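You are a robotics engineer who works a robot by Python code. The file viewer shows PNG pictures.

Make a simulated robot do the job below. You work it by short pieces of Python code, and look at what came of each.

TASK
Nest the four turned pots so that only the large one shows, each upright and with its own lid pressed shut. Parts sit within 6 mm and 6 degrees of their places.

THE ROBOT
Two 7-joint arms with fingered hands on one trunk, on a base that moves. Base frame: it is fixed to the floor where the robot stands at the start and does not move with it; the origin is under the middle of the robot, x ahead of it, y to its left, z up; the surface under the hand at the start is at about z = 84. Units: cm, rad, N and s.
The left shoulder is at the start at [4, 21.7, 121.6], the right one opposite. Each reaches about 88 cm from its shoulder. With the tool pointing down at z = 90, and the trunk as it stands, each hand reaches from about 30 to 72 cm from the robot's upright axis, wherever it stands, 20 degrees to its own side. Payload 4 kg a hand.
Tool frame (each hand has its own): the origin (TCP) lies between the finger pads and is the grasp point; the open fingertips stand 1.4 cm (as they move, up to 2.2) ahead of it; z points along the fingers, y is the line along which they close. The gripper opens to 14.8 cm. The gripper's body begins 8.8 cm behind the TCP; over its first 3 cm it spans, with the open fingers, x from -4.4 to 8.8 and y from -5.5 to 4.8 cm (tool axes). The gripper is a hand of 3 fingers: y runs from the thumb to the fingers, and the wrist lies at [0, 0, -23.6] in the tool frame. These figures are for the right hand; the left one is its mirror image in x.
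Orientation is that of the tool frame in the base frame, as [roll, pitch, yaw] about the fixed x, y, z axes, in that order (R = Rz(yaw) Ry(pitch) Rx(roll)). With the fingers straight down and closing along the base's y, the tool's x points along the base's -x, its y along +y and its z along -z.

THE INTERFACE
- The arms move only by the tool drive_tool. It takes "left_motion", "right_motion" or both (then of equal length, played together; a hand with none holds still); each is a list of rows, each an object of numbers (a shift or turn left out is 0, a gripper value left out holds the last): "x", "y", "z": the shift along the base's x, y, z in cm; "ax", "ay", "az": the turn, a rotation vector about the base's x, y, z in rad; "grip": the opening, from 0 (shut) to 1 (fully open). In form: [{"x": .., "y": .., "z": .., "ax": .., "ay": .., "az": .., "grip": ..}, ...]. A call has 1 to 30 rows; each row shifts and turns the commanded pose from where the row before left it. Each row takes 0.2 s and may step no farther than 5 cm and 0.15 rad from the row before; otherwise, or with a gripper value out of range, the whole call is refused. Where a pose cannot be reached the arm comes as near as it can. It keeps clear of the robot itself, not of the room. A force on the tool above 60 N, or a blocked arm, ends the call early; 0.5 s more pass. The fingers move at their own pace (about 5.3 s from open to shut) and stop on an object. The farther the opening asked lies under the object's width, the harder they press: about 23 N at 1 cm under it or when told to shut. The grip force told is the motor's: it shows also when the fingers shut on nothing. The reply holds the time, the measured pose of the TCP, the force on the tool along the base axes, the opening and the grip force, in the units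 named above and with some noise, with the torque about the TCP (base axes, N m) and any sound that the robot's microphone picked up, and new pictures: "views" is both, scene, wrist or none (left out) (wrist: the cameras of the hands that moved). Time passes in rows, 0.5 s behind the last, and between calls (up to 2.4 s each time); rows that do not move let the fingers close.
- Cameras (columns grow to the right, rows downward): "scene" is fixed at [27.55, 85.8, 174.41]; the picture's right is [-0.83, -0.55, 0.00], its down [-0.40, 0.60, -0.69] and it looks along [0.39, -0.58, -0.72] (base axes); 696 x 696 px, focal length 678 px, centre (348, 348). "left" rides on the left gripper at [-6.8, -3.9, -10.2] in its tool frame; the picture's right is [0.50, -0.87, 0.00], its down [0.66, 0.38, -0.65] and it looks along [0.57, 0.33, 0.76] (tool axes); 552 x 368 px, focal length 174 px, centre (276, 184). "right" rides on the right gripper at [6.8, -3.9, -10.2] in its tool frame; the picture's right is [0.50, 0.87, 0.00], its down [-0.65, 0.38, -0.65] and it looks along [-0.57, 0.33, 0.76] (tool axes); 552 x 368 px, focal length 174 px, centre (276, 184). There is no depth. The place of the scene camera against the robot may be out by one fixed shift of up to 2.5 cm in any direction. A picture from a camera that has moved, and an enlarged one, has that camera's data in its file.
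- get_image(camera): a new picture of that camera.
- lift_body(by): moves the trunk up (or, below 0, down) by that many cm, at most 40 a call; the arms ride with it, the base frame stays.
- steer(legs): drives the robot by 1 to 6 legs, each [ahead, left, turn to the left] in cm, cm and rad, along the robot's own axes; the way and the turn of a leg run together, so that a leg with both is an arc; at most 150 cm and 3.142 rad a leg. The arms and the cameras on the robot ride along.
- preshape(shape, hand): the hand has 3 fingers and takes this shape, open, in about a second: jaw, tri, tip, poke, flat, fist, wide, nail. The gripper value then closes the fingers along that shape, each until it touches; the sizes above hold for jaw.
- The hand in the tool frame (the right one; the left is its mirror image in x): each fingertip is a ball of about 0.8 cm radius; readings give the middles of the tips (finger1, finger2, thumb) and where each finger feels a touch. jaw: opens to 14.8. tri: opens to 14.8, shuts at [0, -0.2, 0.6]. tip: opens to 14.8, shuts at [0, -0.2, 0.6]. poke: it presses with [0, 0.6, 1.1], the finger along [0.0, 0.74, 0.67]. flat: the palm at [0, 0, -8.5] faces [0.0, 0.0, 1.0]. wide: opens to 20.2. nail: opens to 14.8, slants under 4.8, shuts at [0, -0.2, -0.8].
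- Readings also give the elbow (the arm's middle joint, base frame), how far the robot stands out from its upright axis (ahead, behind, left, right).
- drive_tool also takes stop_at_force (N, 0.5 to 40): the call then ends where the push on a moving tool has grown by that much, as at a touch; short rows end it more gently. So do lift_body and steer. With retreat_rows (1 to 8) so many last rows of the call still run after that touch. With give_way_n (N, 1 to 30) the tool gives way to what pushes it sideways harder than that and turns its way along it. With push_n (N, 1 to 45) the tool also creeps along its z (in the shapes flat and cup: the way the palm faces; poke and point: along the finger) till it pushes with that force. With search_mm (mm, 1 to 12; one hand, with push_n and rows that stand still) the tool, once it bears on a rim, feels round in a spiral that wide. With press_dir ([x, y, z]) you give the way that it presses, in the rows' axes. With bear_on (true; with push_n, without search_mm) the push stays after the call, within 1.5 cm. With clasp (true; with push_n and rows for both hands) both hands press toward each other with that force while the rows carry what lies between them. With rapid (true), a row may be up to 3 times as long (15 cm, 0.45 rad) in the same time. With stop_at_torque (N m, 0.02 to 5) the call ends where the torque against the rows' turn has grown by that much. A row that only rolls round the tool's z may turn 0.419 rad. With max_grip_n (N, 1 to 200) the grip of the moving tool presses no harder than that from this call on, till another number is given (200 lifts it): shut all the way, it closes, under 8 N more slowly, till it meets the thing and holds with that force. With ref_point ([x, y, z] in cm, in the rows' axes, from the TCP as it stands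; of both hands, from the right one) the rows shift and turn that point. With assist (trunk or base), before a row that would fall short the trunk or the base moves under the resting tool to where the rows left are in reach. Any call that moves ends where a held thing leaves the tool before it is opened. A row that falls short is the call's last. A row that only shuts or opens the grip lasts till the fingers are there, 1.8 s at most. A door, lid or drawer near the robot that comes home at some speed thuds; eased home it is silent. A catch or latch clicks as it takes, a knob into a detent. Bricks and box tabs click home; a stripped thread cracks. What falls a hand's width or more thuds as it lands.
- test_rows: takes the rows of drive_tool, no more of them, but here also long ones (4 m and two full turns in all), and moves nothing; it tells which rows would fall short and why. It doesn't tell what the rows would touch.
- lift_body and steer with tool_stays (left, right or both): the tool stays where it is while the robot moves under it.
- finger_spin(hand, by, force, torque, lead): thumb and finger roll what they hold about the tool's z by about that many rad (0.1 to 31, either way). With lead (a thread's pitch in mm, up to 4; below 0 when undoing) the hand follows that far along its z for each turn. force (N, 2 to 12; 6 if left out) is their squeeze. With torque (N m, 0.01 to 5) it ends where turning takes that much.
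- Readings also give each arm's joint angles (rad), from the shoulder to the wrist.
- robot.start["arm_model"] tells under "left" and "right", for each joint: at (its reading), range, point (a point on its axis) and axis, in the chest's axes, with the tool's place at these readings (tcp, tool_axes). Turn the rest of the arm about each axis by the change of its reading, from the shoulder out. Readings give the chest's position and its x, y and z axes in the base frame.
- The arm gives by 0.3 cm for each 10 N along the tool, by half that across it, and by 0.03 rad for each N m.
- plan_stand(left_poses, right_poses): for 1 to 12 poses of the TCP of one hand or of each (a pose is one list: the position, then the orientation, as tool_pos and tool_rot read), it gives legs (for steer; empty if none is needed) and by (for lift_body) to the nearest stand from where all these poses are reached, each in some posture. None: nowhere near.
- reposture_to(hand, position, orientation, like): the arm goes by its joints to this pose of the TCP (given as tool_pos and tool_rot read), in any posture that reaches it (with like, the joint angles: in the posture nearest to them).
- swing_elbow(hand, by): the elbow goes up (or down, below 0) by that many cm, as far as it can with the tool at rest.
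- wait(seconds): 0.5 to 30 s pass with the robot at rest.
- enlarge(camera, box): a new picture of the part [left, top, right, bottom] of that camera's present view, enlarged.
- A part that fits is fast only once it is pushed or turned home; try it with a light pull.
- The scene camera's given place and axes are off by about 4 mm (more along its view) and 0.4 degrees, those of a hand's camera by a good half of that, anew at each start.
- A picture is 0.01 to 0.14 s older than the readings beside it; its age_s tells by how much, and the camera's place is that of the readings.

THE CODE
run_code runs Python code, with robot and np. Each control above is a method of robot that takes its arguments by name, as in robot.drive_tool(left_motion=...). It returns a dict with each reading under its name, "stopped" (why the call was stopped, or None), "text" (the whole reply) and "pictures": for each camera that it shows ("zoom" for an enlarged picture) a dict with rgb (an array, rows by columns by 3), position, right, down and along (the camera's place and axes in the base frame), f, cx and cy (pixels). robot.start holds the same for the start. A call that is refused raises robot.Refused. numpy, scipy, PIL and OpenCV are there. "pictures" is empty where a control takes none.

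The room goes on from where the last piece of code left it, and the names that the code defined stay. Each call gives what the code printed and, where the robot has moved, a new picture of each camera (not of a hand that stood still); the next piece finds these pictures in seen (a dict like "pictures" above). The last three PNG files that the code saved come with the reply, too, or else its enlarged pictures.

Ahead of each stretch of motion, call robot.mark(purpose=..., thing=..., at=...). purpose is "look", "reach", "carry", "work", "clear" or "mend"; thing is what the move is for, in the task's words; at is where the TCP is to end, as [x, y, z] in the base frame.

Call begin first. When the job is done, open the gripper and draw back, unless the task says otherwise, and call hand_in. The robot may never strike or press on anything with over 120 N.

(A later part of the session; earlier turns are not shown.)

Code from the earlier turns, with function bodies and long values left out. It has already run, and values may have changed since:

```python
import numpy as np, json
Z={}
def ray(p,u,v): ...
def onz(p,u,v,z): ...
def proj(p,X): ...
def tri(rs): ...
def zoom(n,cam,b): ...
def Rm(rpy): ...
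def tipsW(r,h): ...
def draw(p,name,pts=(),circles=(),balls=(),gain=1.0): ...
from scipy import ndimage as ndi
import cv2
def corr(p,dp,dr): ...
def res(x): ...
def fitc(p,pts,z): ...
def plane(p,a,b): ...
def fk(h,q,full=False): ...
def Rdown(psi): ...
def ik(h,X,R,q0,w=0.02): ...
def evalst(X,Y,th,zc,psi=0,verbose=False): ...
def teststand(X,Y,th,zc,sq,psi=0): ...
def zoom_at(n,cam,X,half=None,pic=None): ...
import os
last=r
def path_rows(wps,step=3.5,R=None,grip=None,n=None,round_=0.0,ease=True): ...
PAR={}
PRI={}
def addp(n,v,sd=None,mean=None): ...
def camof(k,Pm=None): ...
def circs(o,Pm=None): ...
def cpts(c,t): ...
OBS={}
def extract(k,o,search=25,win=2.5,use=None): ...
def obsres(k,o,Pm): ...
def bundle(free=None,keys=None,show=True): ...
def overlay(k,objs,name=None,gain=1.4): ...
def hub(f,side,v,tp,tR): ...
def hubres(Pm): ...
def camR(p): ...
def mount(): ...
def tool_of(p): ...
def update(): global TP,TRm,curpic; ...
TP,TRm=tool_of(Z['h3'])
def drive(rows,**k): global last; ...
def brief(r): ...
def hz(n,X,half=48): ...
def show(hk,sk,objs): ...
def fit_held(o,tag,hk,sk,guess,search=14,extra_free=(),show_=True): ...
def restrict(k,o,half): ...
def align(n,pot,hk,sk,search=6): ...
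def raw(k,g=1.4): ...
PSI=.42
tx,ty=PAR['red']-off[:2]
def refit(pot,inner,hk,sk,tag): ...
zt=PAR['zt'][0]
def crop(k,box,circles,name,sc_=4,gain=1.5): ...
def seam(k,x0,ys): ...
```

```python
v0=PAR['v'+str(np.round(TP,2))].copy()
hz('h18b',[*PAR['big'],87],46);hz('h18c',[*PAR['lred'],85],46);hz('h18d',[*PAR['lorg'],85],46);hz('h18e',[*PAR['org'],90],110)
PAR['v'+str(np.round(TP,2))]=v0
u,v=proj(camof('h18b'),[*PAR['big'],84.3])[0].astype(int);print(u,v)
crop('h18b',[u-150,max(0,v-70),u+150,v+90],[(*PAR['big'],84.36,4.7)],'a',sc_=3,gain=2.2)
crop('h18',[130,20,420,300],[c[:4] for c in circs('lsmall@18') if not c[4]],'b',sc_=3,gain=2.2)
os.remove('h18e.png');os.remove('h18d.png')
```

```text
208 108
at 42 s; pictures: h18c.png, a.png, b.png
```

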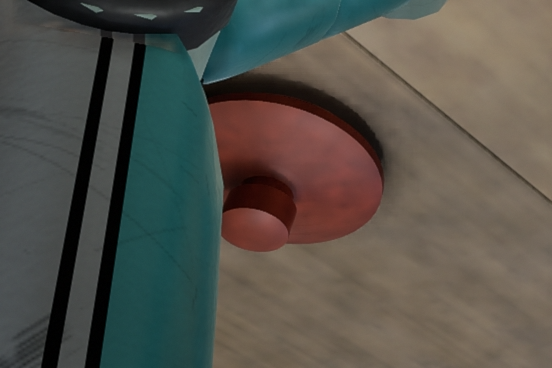

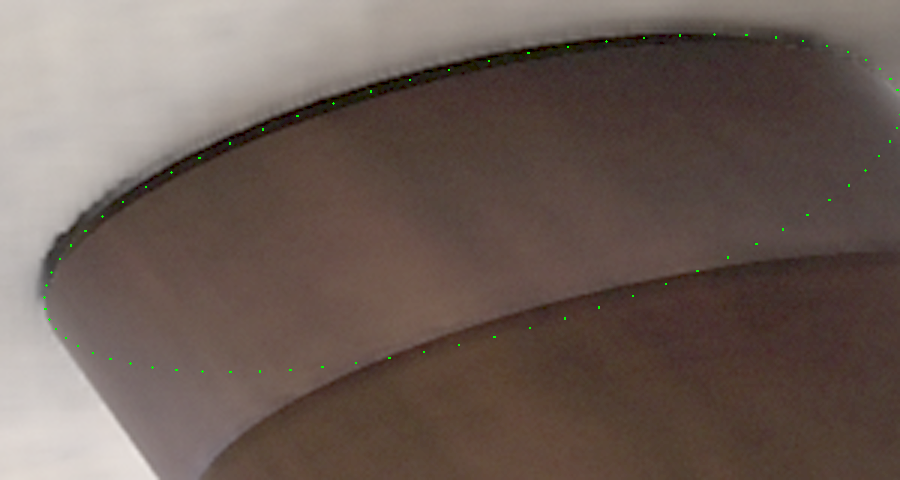

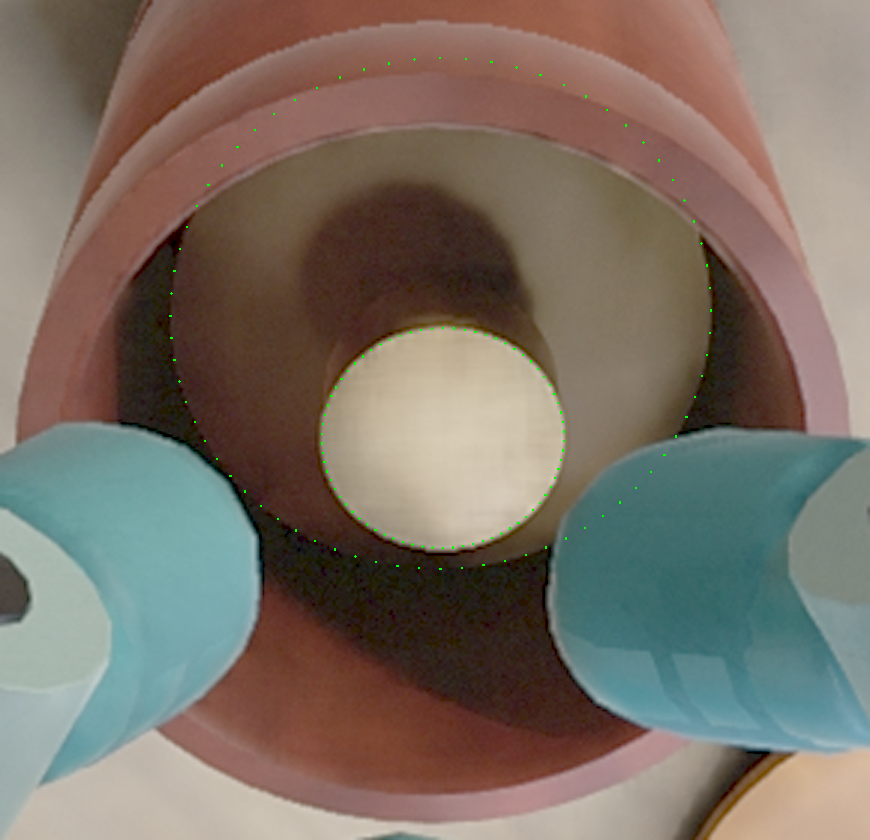

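```python
x,y=PAR['lred']
robot.mark(purpose='reach',thing='lid of the red pot',at=[x,y,86.85])
rows=path_rows([[TP[0]+3,TP[1]+1,95],[x,y,93.5],[x,y,87.8]],step=3,round_=5,R=Rdown(PSI),grip=3.0/14.8)
t=robot.test_rows(right_motion=rows)['text'];print(t)
if t.startswith('every'):
    brief(drive(rows))
    hz('h19',[x,y,86.0],72);zoom_at('s19','scene',[x,y,88]);
    show('h19','s19',['lred'])
    n=fit_held('lred','19','h19',None,[x,y,84.3],search=20)
    rel=PAR[n]-TP;print('rel',rel)
```

```text
every row is in reach
right fingertips at the last pose, as now bent (base frame): [[82.7, 0.3, 87.1], [85.8, 1.6, 87.1], [85.5, -1.8, 87.1]]
t: 45.1
right_tool_pos: [84.85, 0.23, 87.78]
right_tool_rot: [3.141, -0.003, -2.722]
right_wrist_force: [-0.5, -0.7, 0.3]
right_wrist_torque: [0.03, -0.01, 0.03]
right_grip_width: 2.77
right_gripper_force: 0.0
right_fingertips: [[1.98, 1.18, 0.63], [-2.01, 1.15, 0.54], [0.01, -2.3, 0.55]]
right_joint angles: [1.251, 1.314, -1.504, 1.004, -1.974, 1.578, 1.058]
TP [84.81  0.01 87.78] tilt [-0.0005 -0.0011]
h19 lred@19 (array([-3.  ,  0.  ,  1.01]), [57, 27, 41, 13])
lred@19 [84.74 -0.13 84.39] +- [0.007 0.008 0.019]
{'h19:lred@19': 0.21}
rel [-0.07732083 -0.14749084 -3.39002265]
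at 45 s; pictures: scene, right, s19.png, h19.png
```

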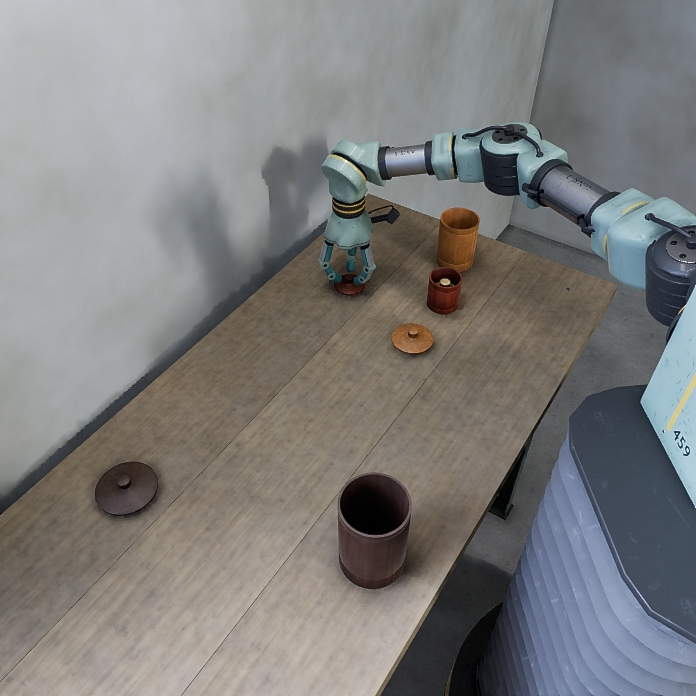

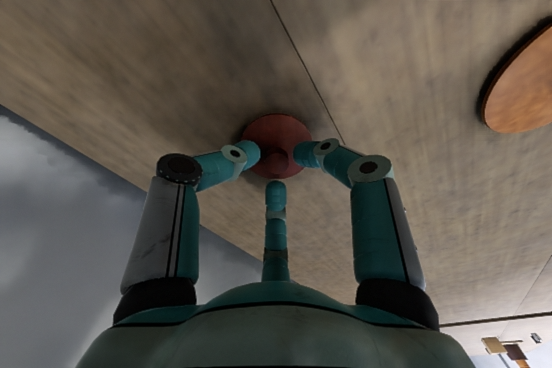

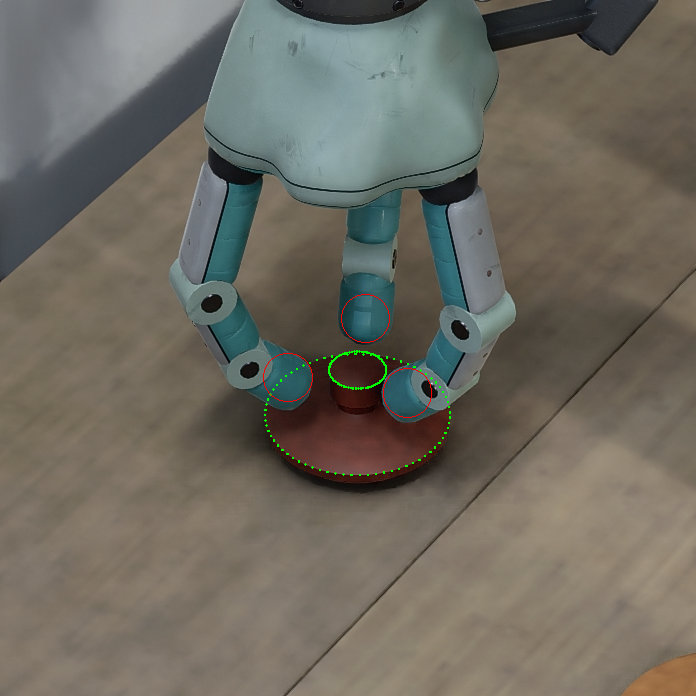

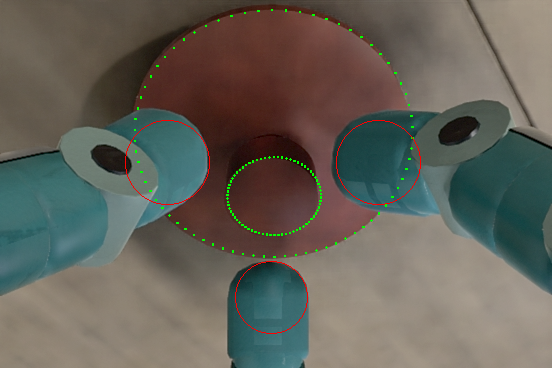

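```python
robot.mark(purpose='reach',thing='lid of the red pot',at=[x,y,86.85])
def grab(rel,fn=6):
    dx,dy=(rel[:2]-[-.02,-.08])*.8
    brief(drive([dict(x=dx/2,y=dy/2,z=-.25,grip=2.5/14.8),dict(x=dx/2,y=dy/2,z=-.25)]+[dict(z=-.1)]*10,stop_at_force=2.0,max_grip_n=fn))
    brief(drive([dict(z=.1,grip=0.0),dict(grip=0.0),dict(grip=0.0)],max_grip_n=fn))
grab(rel)
hz('h20',[x,y,85.6],80);zoom_at('s20','scene',[x,y,88]);
n=fit_held('lred','20','h20',None,[x,y,84.3],search=20)
show('h20','s20',[n]);off=PAR[n]-TP;print('rel',off)
```

```text
t: 47.9
right_tool_pos: [84.75, -0.06, 86.68]
right_tool_rot: [3.141, -0.005, -2.722]
right_wrist_force: [-0.7, -0.1, -0.3]
right_wrist_torque: [-0.02, 0.02, -0.01]
right_grip_width: 2.38
right_gripper_force: 0.1
right_fingertips: [[1.87, 1.08, 0.6], [-1.69, 0.94, 0.58], [-0.01, -2.06, 0.64]]
right_joint angles: [1.222, 1.309, -1.499, 0.998, -1.953, 1.546, 1.068]
stopped in row 11 (right hand): the force on the tool changed by as much as was asked; the commanded pose now lies on the row's line, as far along as the tool got
TP [84.69 -0.07 86.8 ] tilt [-0.003 -0.001]
t: 49.0
right_tool_pos: [84.69, -0.01, 86.66]
right_tool_rot: [3.141, -0.003, -2.722]
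right_wrist_force: [-0.5, -0.1, 2.0]
right_mean force: [-0.26, 0.06, 1.65]
right_wrist_torque: [-0.01, -0.01, 0.01]
right_grip_width: 1.37
right_gripper_force: 4.8
right_fingertips: [[1.34, 0.71, 0.62], [-1.42, 0.91, 0.55], [0.02, -1.39, 0.58]]
right_touch: [[0.9, 0.57, 0.78], [-0.91, 0.72, 0.76], [0.08, -0.9, 0.62]]
right_joint angles: [1.222, 1.314, -1.499, 1.005, -1.955, 1.546, 1.07]
TP [84.5  -0.05 86.69] tilt [-0.0024 -0.0003]
h20 lred@20 (array([ 6., -4.,  1.]), [47, 30, 14, 4])
lred@20 [84.57 -0.05 84.28] +- [0.009 0.011 0.025]
{'h20:lred@20': 0.3}
rel [ 0.07577734  0.00145083 -2.40720785]
at 49 s; pictures: scene, right, s20.png, h20.png
```

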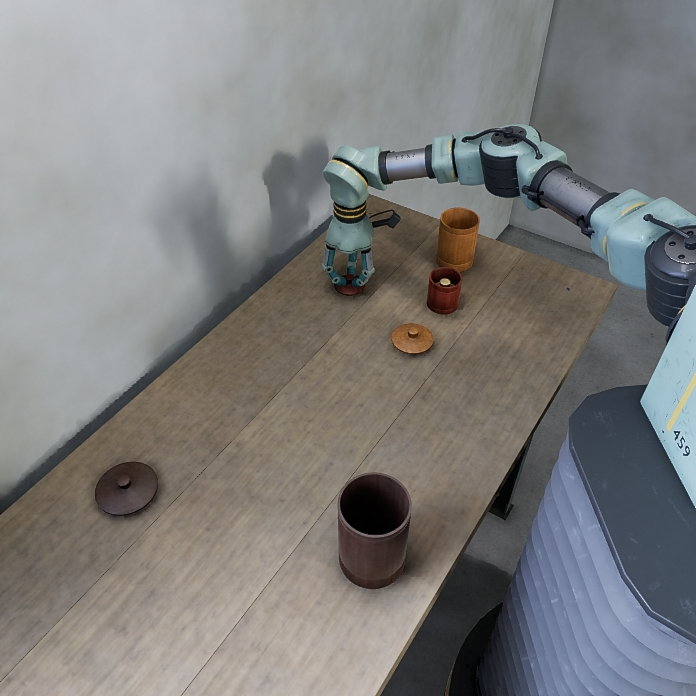

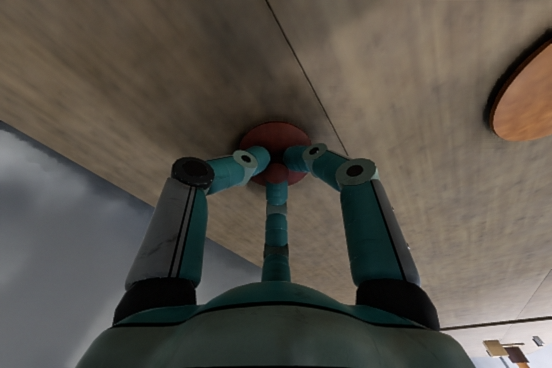

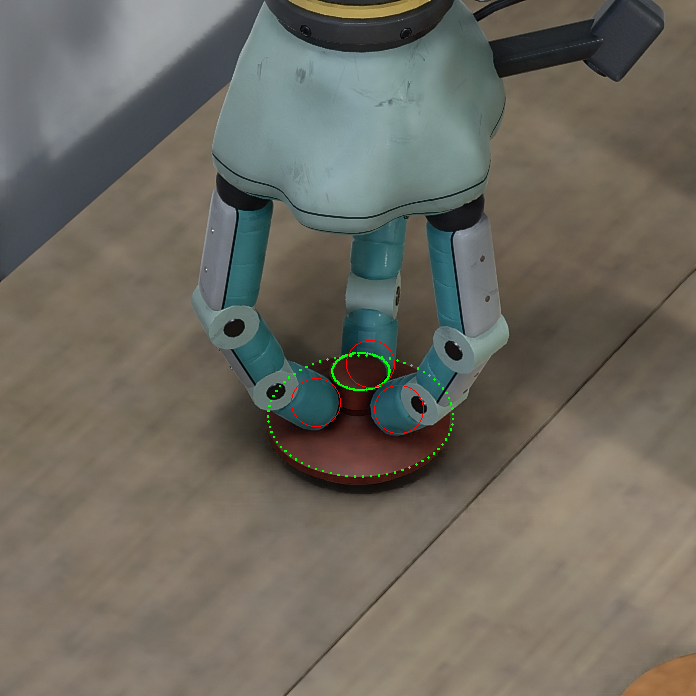

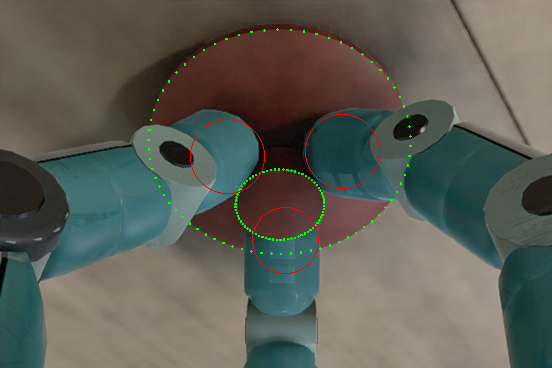

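```python
def drive(rows,**k):
    global last
    last=robot.drive_tool(right_motion=rows,**k);update()
    last['right_tool_pos']=list((TP+np.array(last['right_tool_pos']))/2);return last
last['right_tool_pos']=[84.64,-0.04,86.7]
tx,ty=PAR['red']-off[:2]
robot.mark(purpose='carry',thing='lid of the red pot',at=[tx,ty,93.1])
brief(drive(path_rows([[TP[0]-.5,TP[1],95.5],[tx,ty,96.5],[tx,ty,94.35]],step=2.6,round_=4,R=Rdown(PSI))))
hz('h21',[tx,ty,91.6],88);zoom_at('s21','scene',[tx,ty,92]);
addp('lred@21',TP+off,.5)
d,gap=align('lred@21','red','h21','s21',search=8)
show('h21','s21',['red','lred@21'])
```

```text
t: 52.4
right_tool_pos: [66.57, -5.75, 94.4]
right_tool_rot: [3.135, -0.003, -2.724]
right_wrist_force: [-0.1, 0.6, -0.6]
right_wrist_torque: [0.02, -0.01, 0.04]
right_grip_width: 1.28
right_gripper_force: 6.2
right_fingertips: [[1.29, 0.79, 0.54], [-1.38, 0.8, 0.65], [0.02, -1.39, 0.58]]
right_touch: [[0.79, 0.54, 0.72], [-0.9, 0.55, 0.71], [-0.08, -0.91, 0.62]]
right_joint angles: [1.44, 1.897, -1.613, 1.887, -2.084, 1.677, 1.328]
TP [66.52 -5.77 94.49] tilt [-0.0051  0.0041]
lred@21 [66.6  -5.73 91.99] +- [0.012 0.012 0.015]
v[66.52 -5.77 94.49] [-0.0174  0.0054 -0.0237 -0.     -0.     -0.    ] +- [0.013 0.015 0.043 0.001 0.001 0.001]
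{'h21:lred@21': 0.64, 'h21:red': 0.7, 's21:lred@21': 0.78, 's21:red': 0.25}
move [ 0.064 -0.089] flange gap 1.3 lid-TP [ 0.1   0.03 -2.48]
at 52 s; pictures: scene, right, s21.png, h21.png
```

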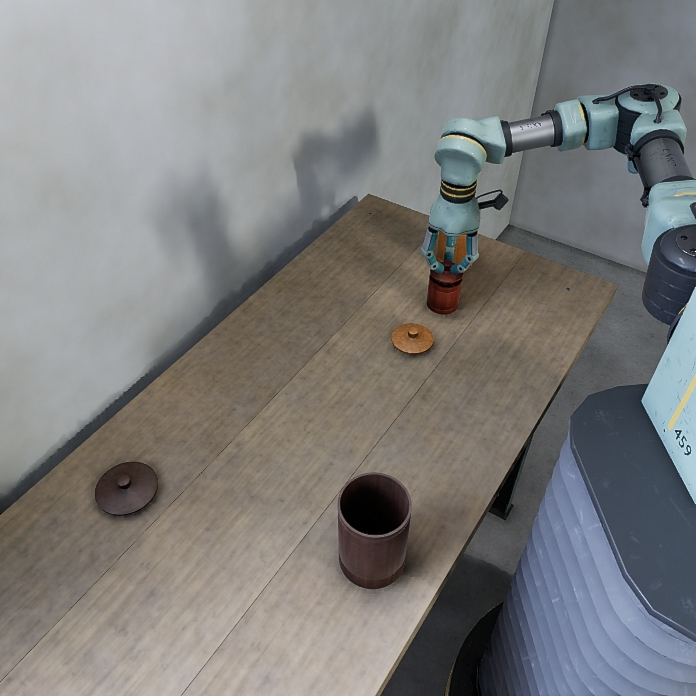

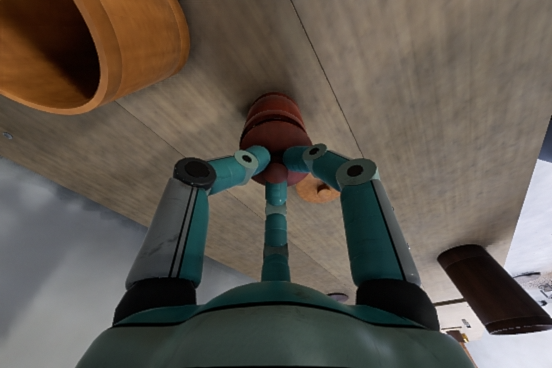

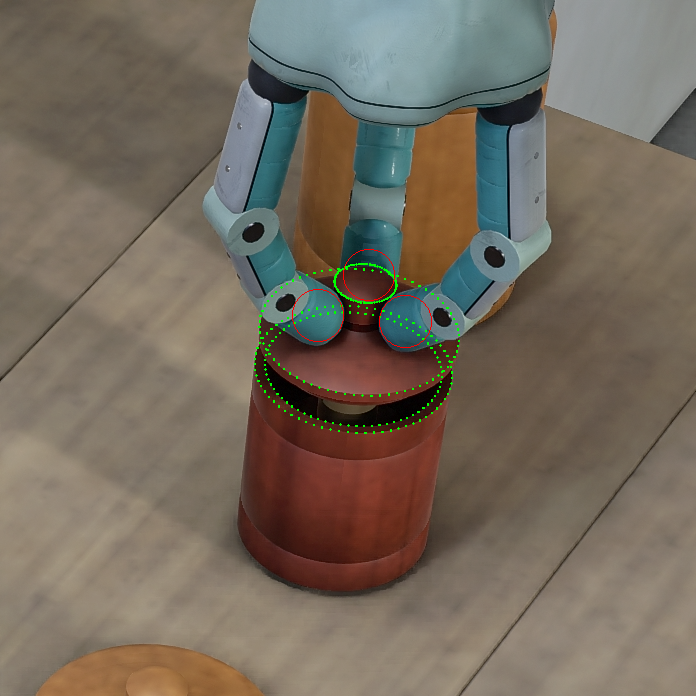

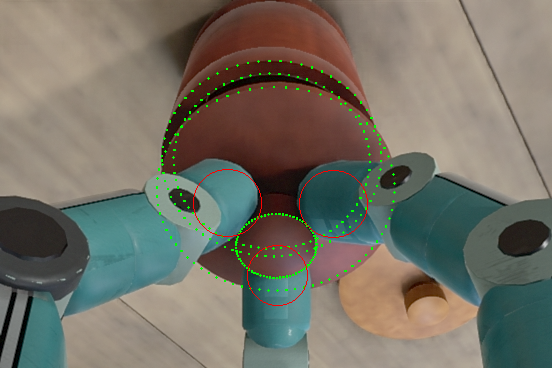

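```python
def seat(d,gap):
    rows=[dict(x=d[0]*.45,y=d[1]*.45,z=-(gap-.8)/2)]*2+[dict(z=-.1)]*13
    brief(drive(rows,stop_at_force=4))
robot.mark(purpose='work',thing='lid of the red pot',at=[TP[0]+d[0],TP[1]+d[1],93.1])
seat(d,gap)
hz('h22',[tx,ty,91.2],84);zoom_at('s22','scene',[tx,ty,91]);
addp('lred@22',TP+off,.5)
d,gap=align('lred@22','red','h22','s22',search=8)
raw('h22',1.8);raw('s22',1.4)
```

```text
t: 55.4
right_tool_pos: [66.71, -5.95, 93.35]
right_tool_rot: [3.138, -0.002, -2.72]
right_wrist_force: [-0.5, -0.2, 1.6]
right_wrist_torque: [-0.02, 0.01, -0.03]
right_grip_width: 1.37
right_gripper_force: 6.1
right_fingertips: [[1.35, 0.87, 0.59], [-1.38, 0.8, 0.65], [0.02, -1.39, 0.58]]
right_touch: [[0.8, 0.54, 0.71], [-0.95, 0.55, 0.55], [-0.02, -0.76, 0.55]]
right_joint angles: [1.436, 1.888, -1.649, 1.874, -2.073, 1.627, 1.344]
stopped in row 12 (right hand): the force on the tool changed by as much as was asked; the commanded pose now lies on the row's line, as far along as the tool got
TP [66.65 -5.83 93.15] tilt [-0.0049  0.0045]
lred@22 [66.67 -5.8  90.8 ] +- [0.01  0.01  0.012]
v[66.65 -5.83 93.15] [-0.0264  0.0023  0.0134 -0.0001 -0.0001 -0.    ] +- [0.011 0.012 0.033 0.001 0.001 0.001]
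{'h22:lred@22': 0.38, 'h22:red': 0.24, 's22:lred@22': 0.25, 's22:red': 0.5}
move [-0.014 -0.022] flange gap 0.11 lid-TP [ 0.05  0.03 -2.37]
at 55 s; pictures: scene, right, h22.png, s22.png
```

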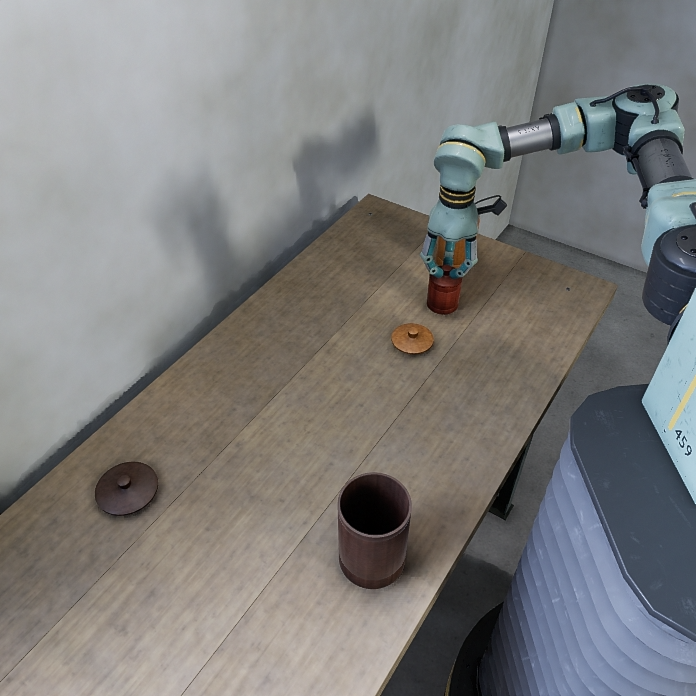

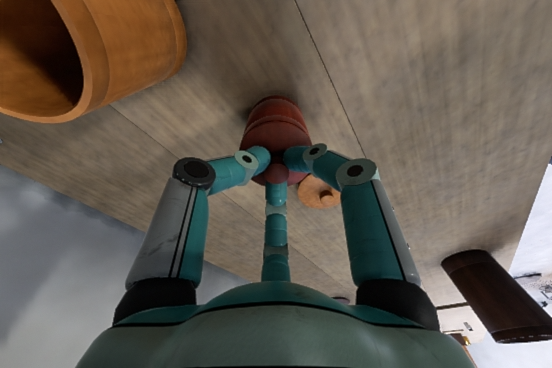

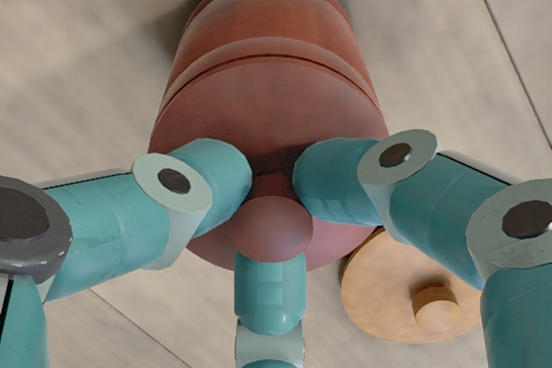

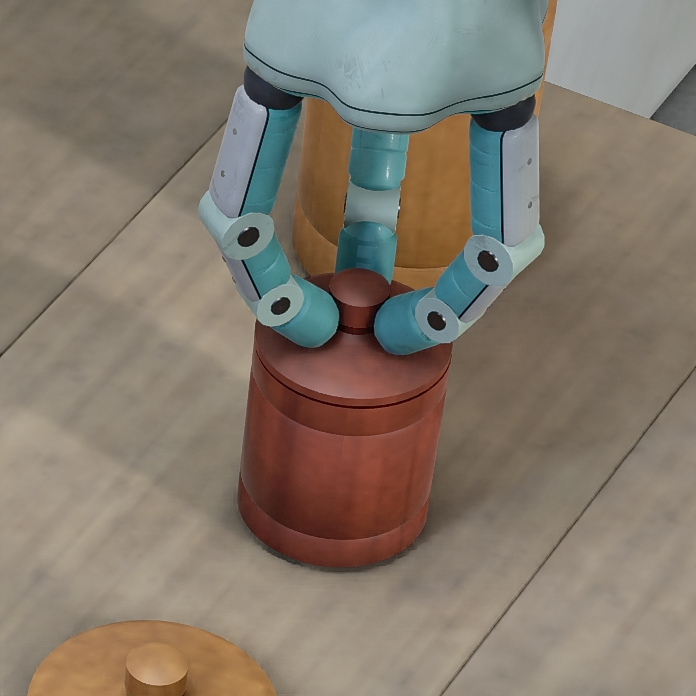

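```python
robot.mark(purpose='work',thing='lid of the red pot',at=[TP[0],TP[1],93.0])
brief(drive([dict(z=0.0)]*6,push_n=18))
zoom_at('s23','scene',[tx,ty,91]);raw('s23',1.4)
if 'snap' in last['text']:
    robot.mark(purpose='work',thing='red pot (light pull on its lid)',at=[TP[0],TP[1],94.2])
    brief(drive([dict(z=.3),dict(z=.4),dict(z=.5),dict(z=.6)]))
    hz('h24',[tx,ty,92.2],84);zoom_at('s24','scene',[tx,ty,91]);raw('h24',1.8);raw('s24',1.4)
```

```text
t: 56.7
right_tool_pos: [66.58, -5.65, 93.02]
right_tool_rot: [3.135, 0.001, -2.724]
right_wrist_force: [0.6, -0.9, 16.9]
right_mean force: [0.28, -1.02, 12.08]
right_wrist_torque: [0.03, 0.05, 0.0]
right_grip_width: 1.48
right_gripper_force: 5.8
right_fingertips: [[1.3, 0.78, 0.43], [-1.4, 0.79, 0.42], [0.02, -1.39, 0.58]]
right_touch: [[1.0, 0.73, 1.11], [-1.0, 0.64, 0.88], [-0.04, -0.94, 0.65]]
right_joint angles: [1.436, 1.887, -1.662, 1.871, -2.068, 1.607, 1.354]
heard: snap
TP [66.7  -5.84 93.04] tilt [-0.0023  0.0051]
t: 58.0
right_tool_pos: [66.59, -5.81, 94.06]
right_tool_rot: [3.135, 0.001, -2.724]
right_wrist_force: [-0.2, 1.4, -1.3]
right_wrist_torque: [0.01, 0.02, 0.01]
right_grip_width: 1.45
right_gripper_force: 6.1
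right_fingertips: [[1.34, 0.78, 0.51], [-1.46, 0.76, 0.62], [0.02, -1.39, 0.58]]
right_touch: [[0.86, 0.5, 0.68], [-0.83, 0.55, 0.58], [0.04, -0.85, 0.65]]
right_joint angles: [1.422, 1.895, -1.613, 1.883, -2.073, 1.649, 1.339]
TP [66.57 -5.96 94.14] tilt [-0.0024  0.0048]
at 58 s; pictures: scene, right, s23.png, h24.png, s24.png
```

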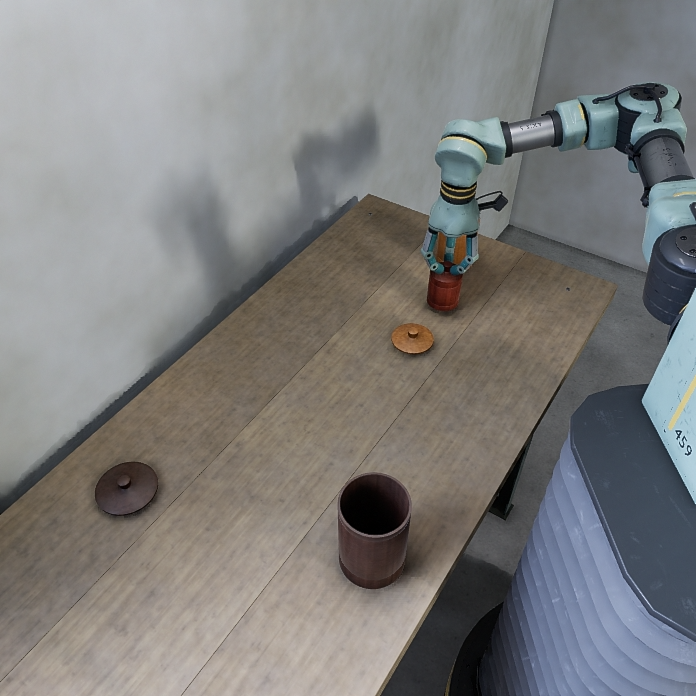

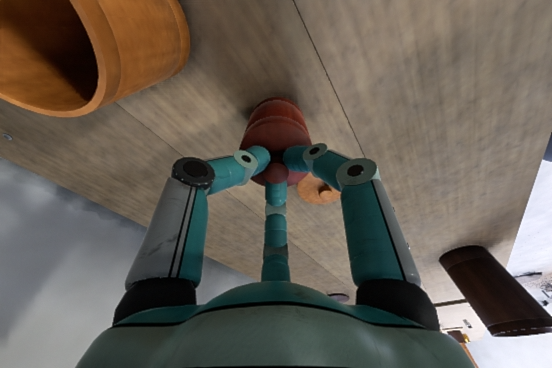

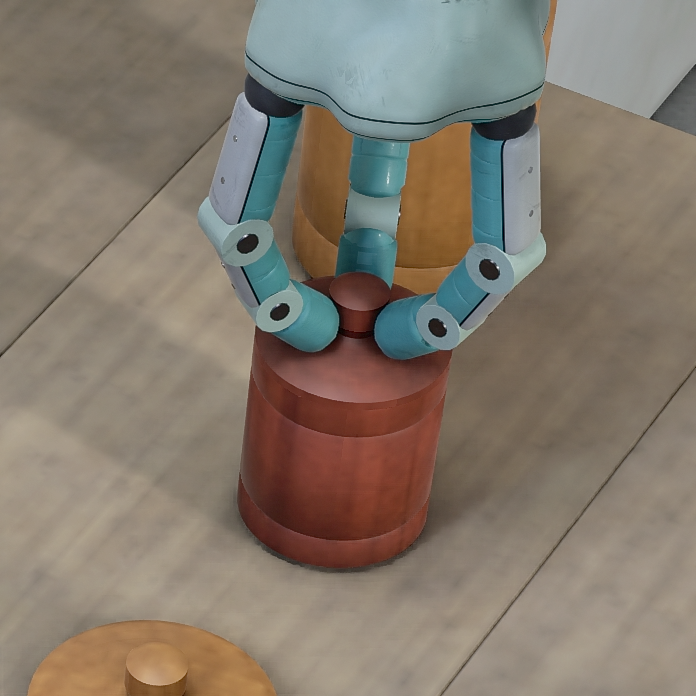

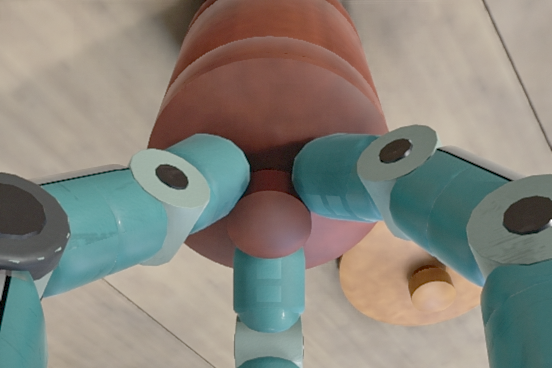

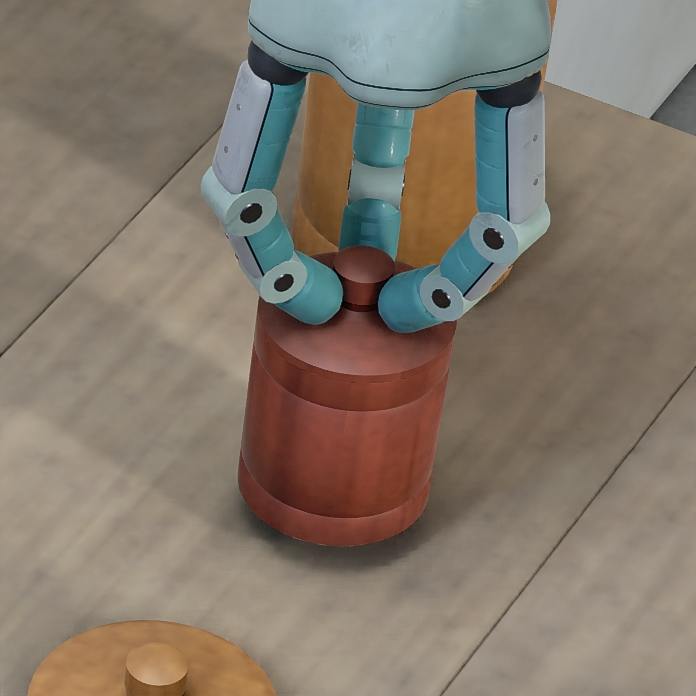

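```python
off=np.array([.05,.02,-2.42])
tx,ty=PAR['org']-off[:2]
robot.mark(purpose='carry',thing='red pot into the orange pot',at=[tx,ty,94.8])
rows=path_rows([[TP[0]+.2,TP[1]-.6,106],[tx,ty,106.5],[tx,ty,104.7]],step=2.2,round_=4,R=Rdown(PSI))
t=robot.test_rows(right_motion=rows)['text'];print(t)
if t.startswith('every'):
    brief(drive(rows))
    hz('h25',[tx,ty,99],100);zoom_at('s25','scene',[tx,ty,97]);
    addp('lred@25',TP+off,.5)
    d,gap=align('lred@25','org','h25','s25',search=8)
    c=PAR['lred@25'];zb=circs('lred@25')[1][2]-6.75
    for k in ('h25','s25'): draw(camof(k),k,circles=[cc[:4] for o in ('org','lred@25') for cc in circs(o) if not cc[4]]+[(c[0],c[1],zb,3.1)],gain=1.4)
```

```text
every row is in reach
right fingertips at the last pose, as now bent (base frame): [[69.6, -19.0, 104.1], [72.0, -17.9, 104.0], [71.6, -20.5, 104.0]]
t: 61.6
right_tool_pos: [71.09, -19.35, 104.67]
right_tool_rot: [3.141, 0.003, -2.722]
right_wrist_force: [1.6, -0.3, -1.3]
right_wrist_torque: [-0.01, 0.01, -0.01]
right_grip_width: 1.45
right_gripper_force: 5.4
right_fingertips: [[1.34, 0.78, 0.51], [-1.46, 0.76, 0.62], [0.02, -1.39, 0.58]]
right_touch: [[0.8, 0.46, 0.63], [-0.87, 0.61, 0.65], [-0.06, -0.96, 0.62]]
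right_joint angles: [1.218, 1.923, -1.197, 1.365, -2.122, 1.997, 0.654]
TP [ 71.15 -19.3  104.76] tilt [0.0018 0.0004]
lred@25 [ 71.15 -19.27 102.26] +- [0.015 0.017 0.014]
v[ 71.15 -19.3  104.76] [-0.0721  0.0259 -0.0733 -0.0002  0.0001  0.    ] +- [0.016 0.015 0.044 0.001 0.001 0.001]
{'h25:lred@25': 0.63, 'h25:org': 0.27, 's25:lred@25': 0.27, 's25:org': 0.25}
move [-0.104  0.052] flange gap 7.78 lid-TP [ 0.08  0.   -2.43]
at 62 s; pictures: scene, right, h25.png, s25.png
```

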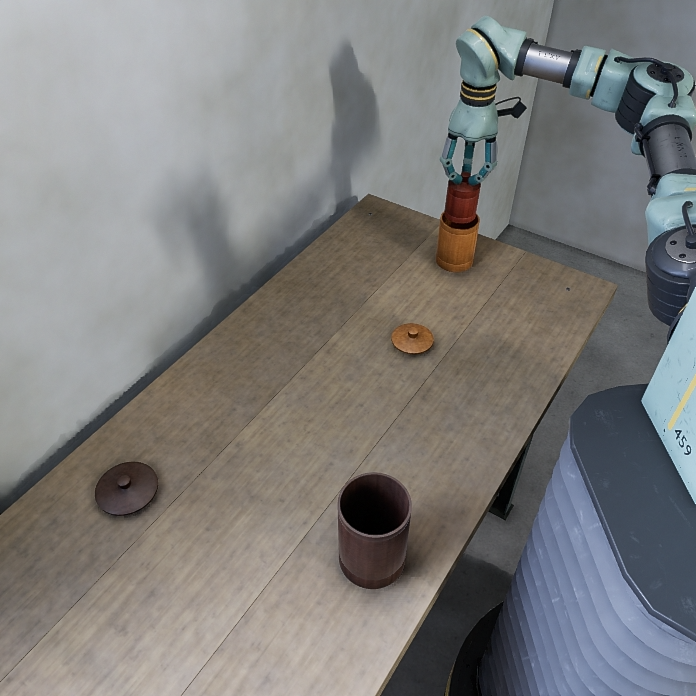

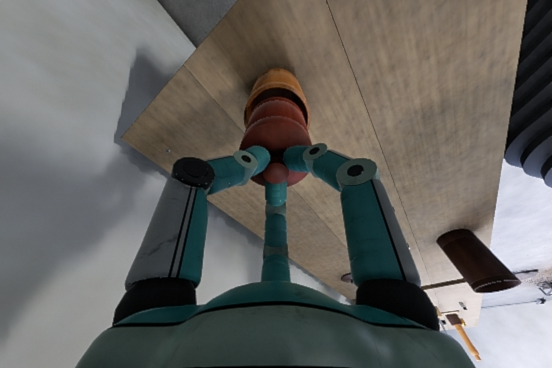

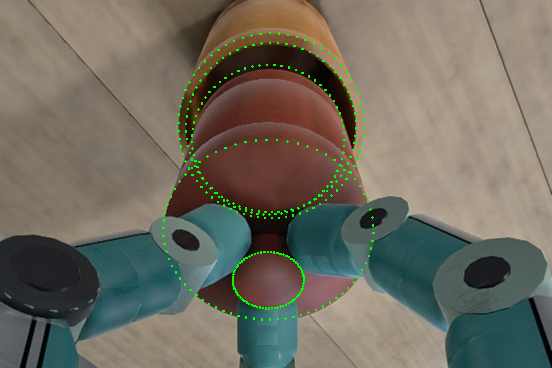

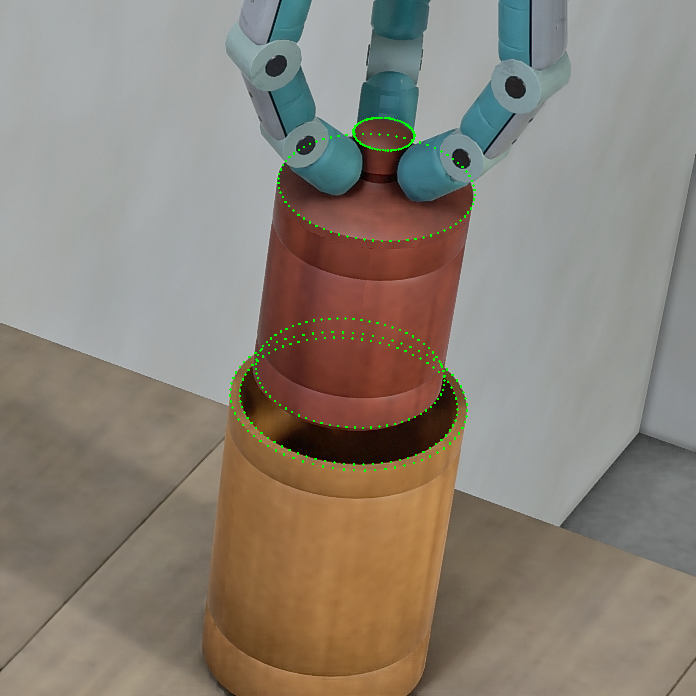

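```python
robot.mark(purpose='carry',thing='red pot into the orange pot',at=[tx,ty,94.7])
brief(drive([dict(x=-.07,y=0,z=-.4)]*2+[dict(z=-.85)]*10+[dict(z=-.12)]*16,stop_at_force=2))
hz('h26',[tx,ty,94.5],96);zoom_at('s26','scene',[tx,ty,92]);
raw('h26',1.6);raw('s26',1.2)
```

```text
t: 67.4
right_tool_pos: [70.98, -19.22, 94.8]
right_tool_rot: [-3.14, 0.003, -2.722]
right_wrist_force: [-0.3, -0.3, -0.5]
right_wrist_torque: [0.01, 0.0, 0.04]
right_grip_width: 1.33
right_gripper_force: 6.0
right_fingertips: [[1.34, 0.74, 0.64], [-1.46, 0.76, 0.62], [0.02, -1.39, 0.58]]
right_touch: [[0.72, 0.58, 0.75], [-0.94, 0.58, 0.73], [-0.04, -0.82, 0.6]]
right_joint angles: [1.396, 1.902, -1.604, 1.389, -1.979, 1.656, 0.827]
stopped in row 19 (right hand): the force on the tool changed by as much as was asked; the commanded pose now lies on the row's line, as far along as the tool got
TP [ 71.07 -19.21  94.88] tilt [0.0013 0.0003]
at 67 s; pictures: scene, right, h26.png, s26.png
```

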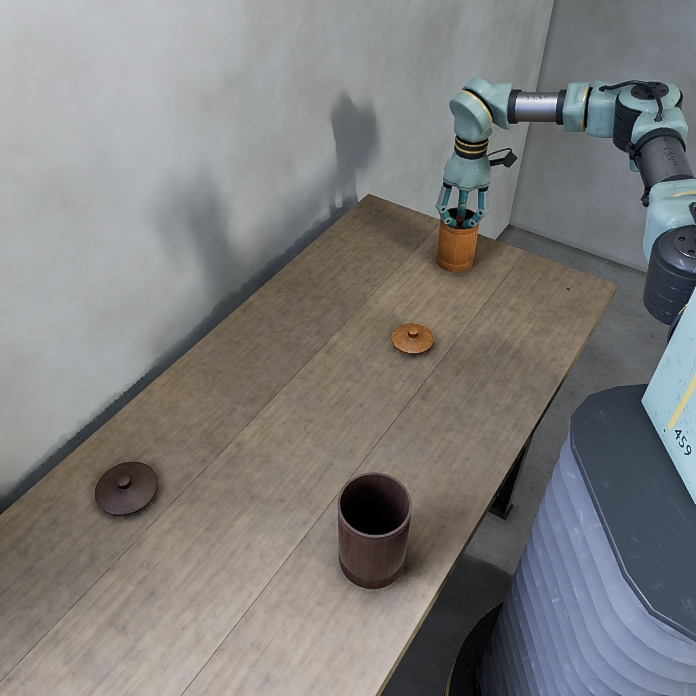

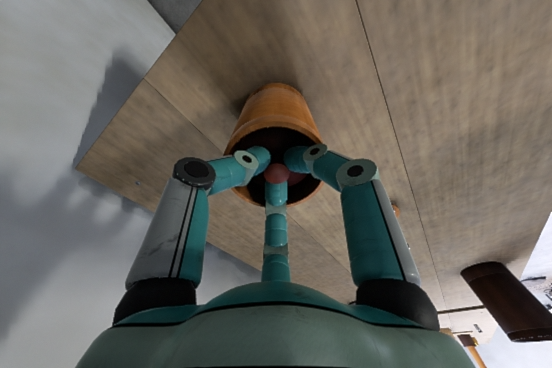

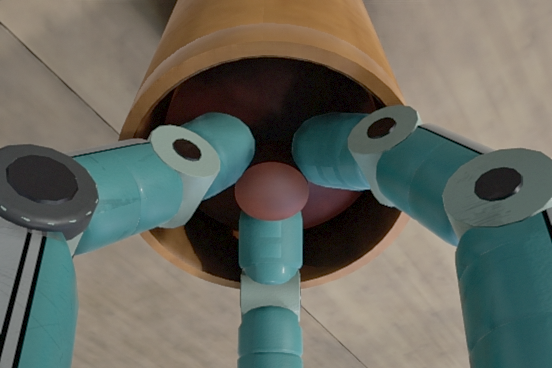

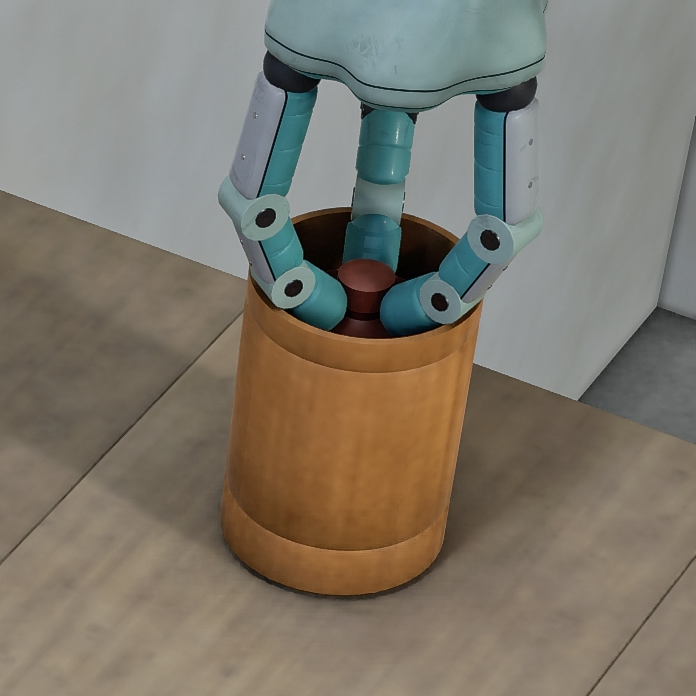

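```python
robot.mark(purpose='clear',thing='red pot',at=[TP[0],TP[1],98])
brief(drive([dict(z=.2,grip=1.9/14.8),dict(z=.2,grip=2.3/14.8),dict(z=.1),dict(z=.15),dict(z=.5),dict(z=1.0),dict(z=1.1)]))
hz('h27',[tx,ty,94.3],84);zoom_at('s27','scene',[tx,ty,92]);
refit('org','lred','h27','s27','27')
```

```text
t: 69.3
right_tool_pos: [70.83, -19.26, 98.12]
right_tool_rot: [-3.14, 0.003, -2.722]
right_wrist_force: [-0.9, 1.1, 0.0]
right_wrist_torque: [0.0, -0.01, -0.03]
right_grip_width: 2.26
right_gripper_force: 0.1
right_fingertips: [[1.77, 1.04, 0.57], [-1.76, 1.01, 0.6], [0.0, -1.89, 0.59]]
right_joint angles: [1.335, 1.918, -1.47, 1.4, -2.018, 1.761, 0.784]
TP [ 70.89 -19.18  98.11] tilt [ 0.0029 -0.0003]
lred@27 [ 71.19 -19.23  91.28] +- [0.011 0.013 0.013]
v[ 70.89 -19.18  98.11] [-0.0614 -0.0455 -0.0833 -0.0001  0.     -0.    ] +- [0.011 0.014 0.019 0.001 0.001 0.001]
org [ 71.03 -19.22] +- [0.009 0.011]
{'h27:lred@27': 0.26, 'h27:org': 0.25, 's27:lred@27': 0.14, 's27:org': 0.24}
inner off [ 0.16 -0.02] floor 0.6 knob under rim 0.99
at 69 s; pictures: scene, right, s27.png, h27.png
```

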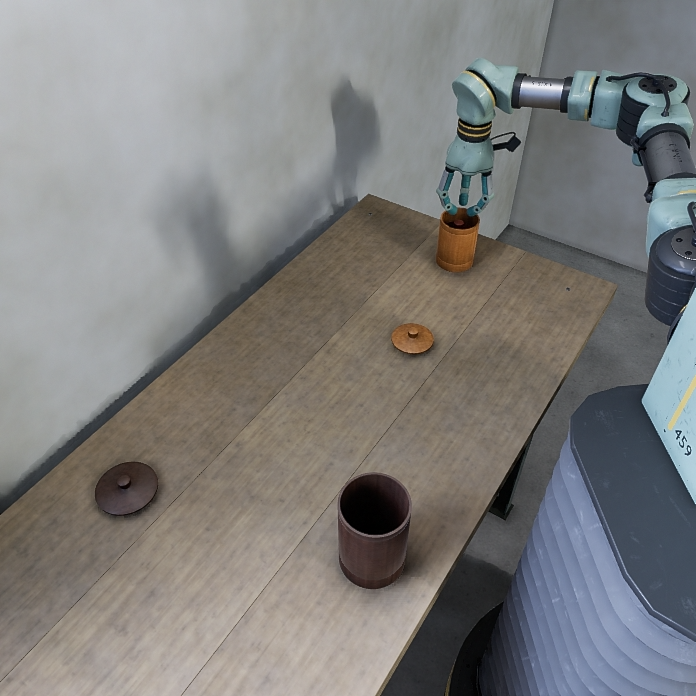

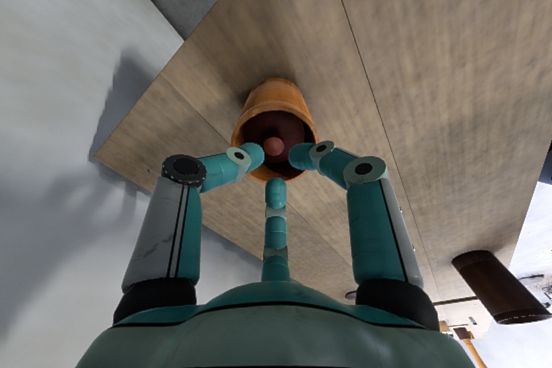

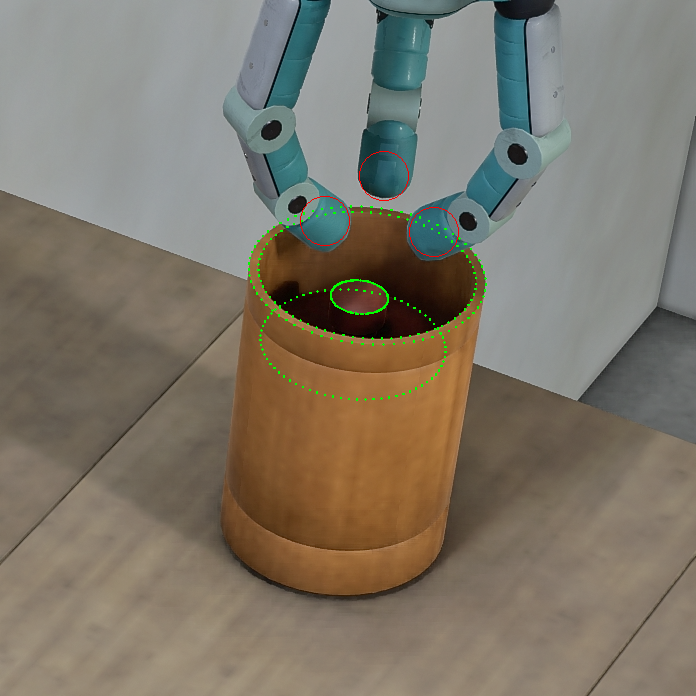

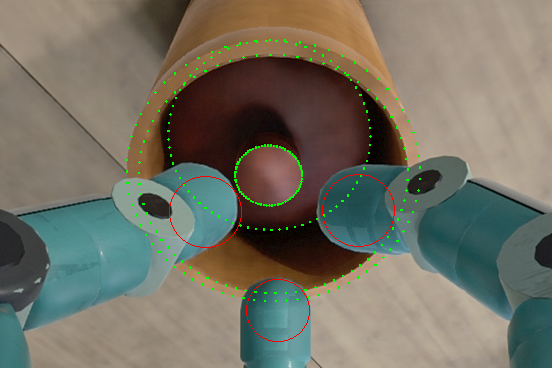

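```python
x,y=PAR['lorg']
robot.mark(purpose='reach',thing='lid of the orange pot',at=[x,y,86.9])
rows=path_rows([[TP[0]-1.5,TP[1]+8,98.3],[x,y,94],[x,y,87.85]],step=3,round_=5,R=Rdown(PSI),grip=3.0/14.8)
t=robot.test_rows(right_motion=rows)['text'];print(t)
if t.startswith('every'):
    brief(drive(rows))
    hz('h28',[x,y,85.5],84);zoom_at('s28','scene',[x,y,88]);
    show('h28','s28',['lorg'])
    n=fit_held('lorg','28','h28',None,[x,y,84.3],search=20)
    rel=PAR[n]-TP;print('rel',rel)
```

```text
every row is in reach
right fingertips at the last pose, as now bent (base frame): [[64.6, 6.4, 87.1], [67.7, 7.8, 87.1], [67.4, 4.4, 87.1]]
t: 72.6
right_tool_pos: [66.47, 6.19, 87.83]
right_tool_rot: [-3.137, -0.002, -2.722]
right_wrist_force: [0.0, 0.2, -0.8]
right_wrist_torque: [-0.01, -0.02, -0.02]
right_grip_width: 2.93
right_gripper_force: 0.0
right_fingertips: [[1.94, 1.06, 0.52], [-1.95, 1.1, 0.57], [0.03, -2.32, 0.65]]
right_joint angles: [1.258, 1.623, -1.625, 1.991, -2.136, 1.461, 1.82]
TP [66.59  6.27 88.05] tilt [ 0.     -0.0034]
h28 lorg@28 (array([-2.,  7.,  1.]), [54, 26, 43, 14])
lorg@28 [66.61  6.24 84.52] +- [0.007 0.008 0.018]
{'h28:lorg@28': 0.27}
rel [ 0.01891938 -0.03740472 -3.52760675]
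at 73 s; pictures: scene, right, s28.png, h28.png
```

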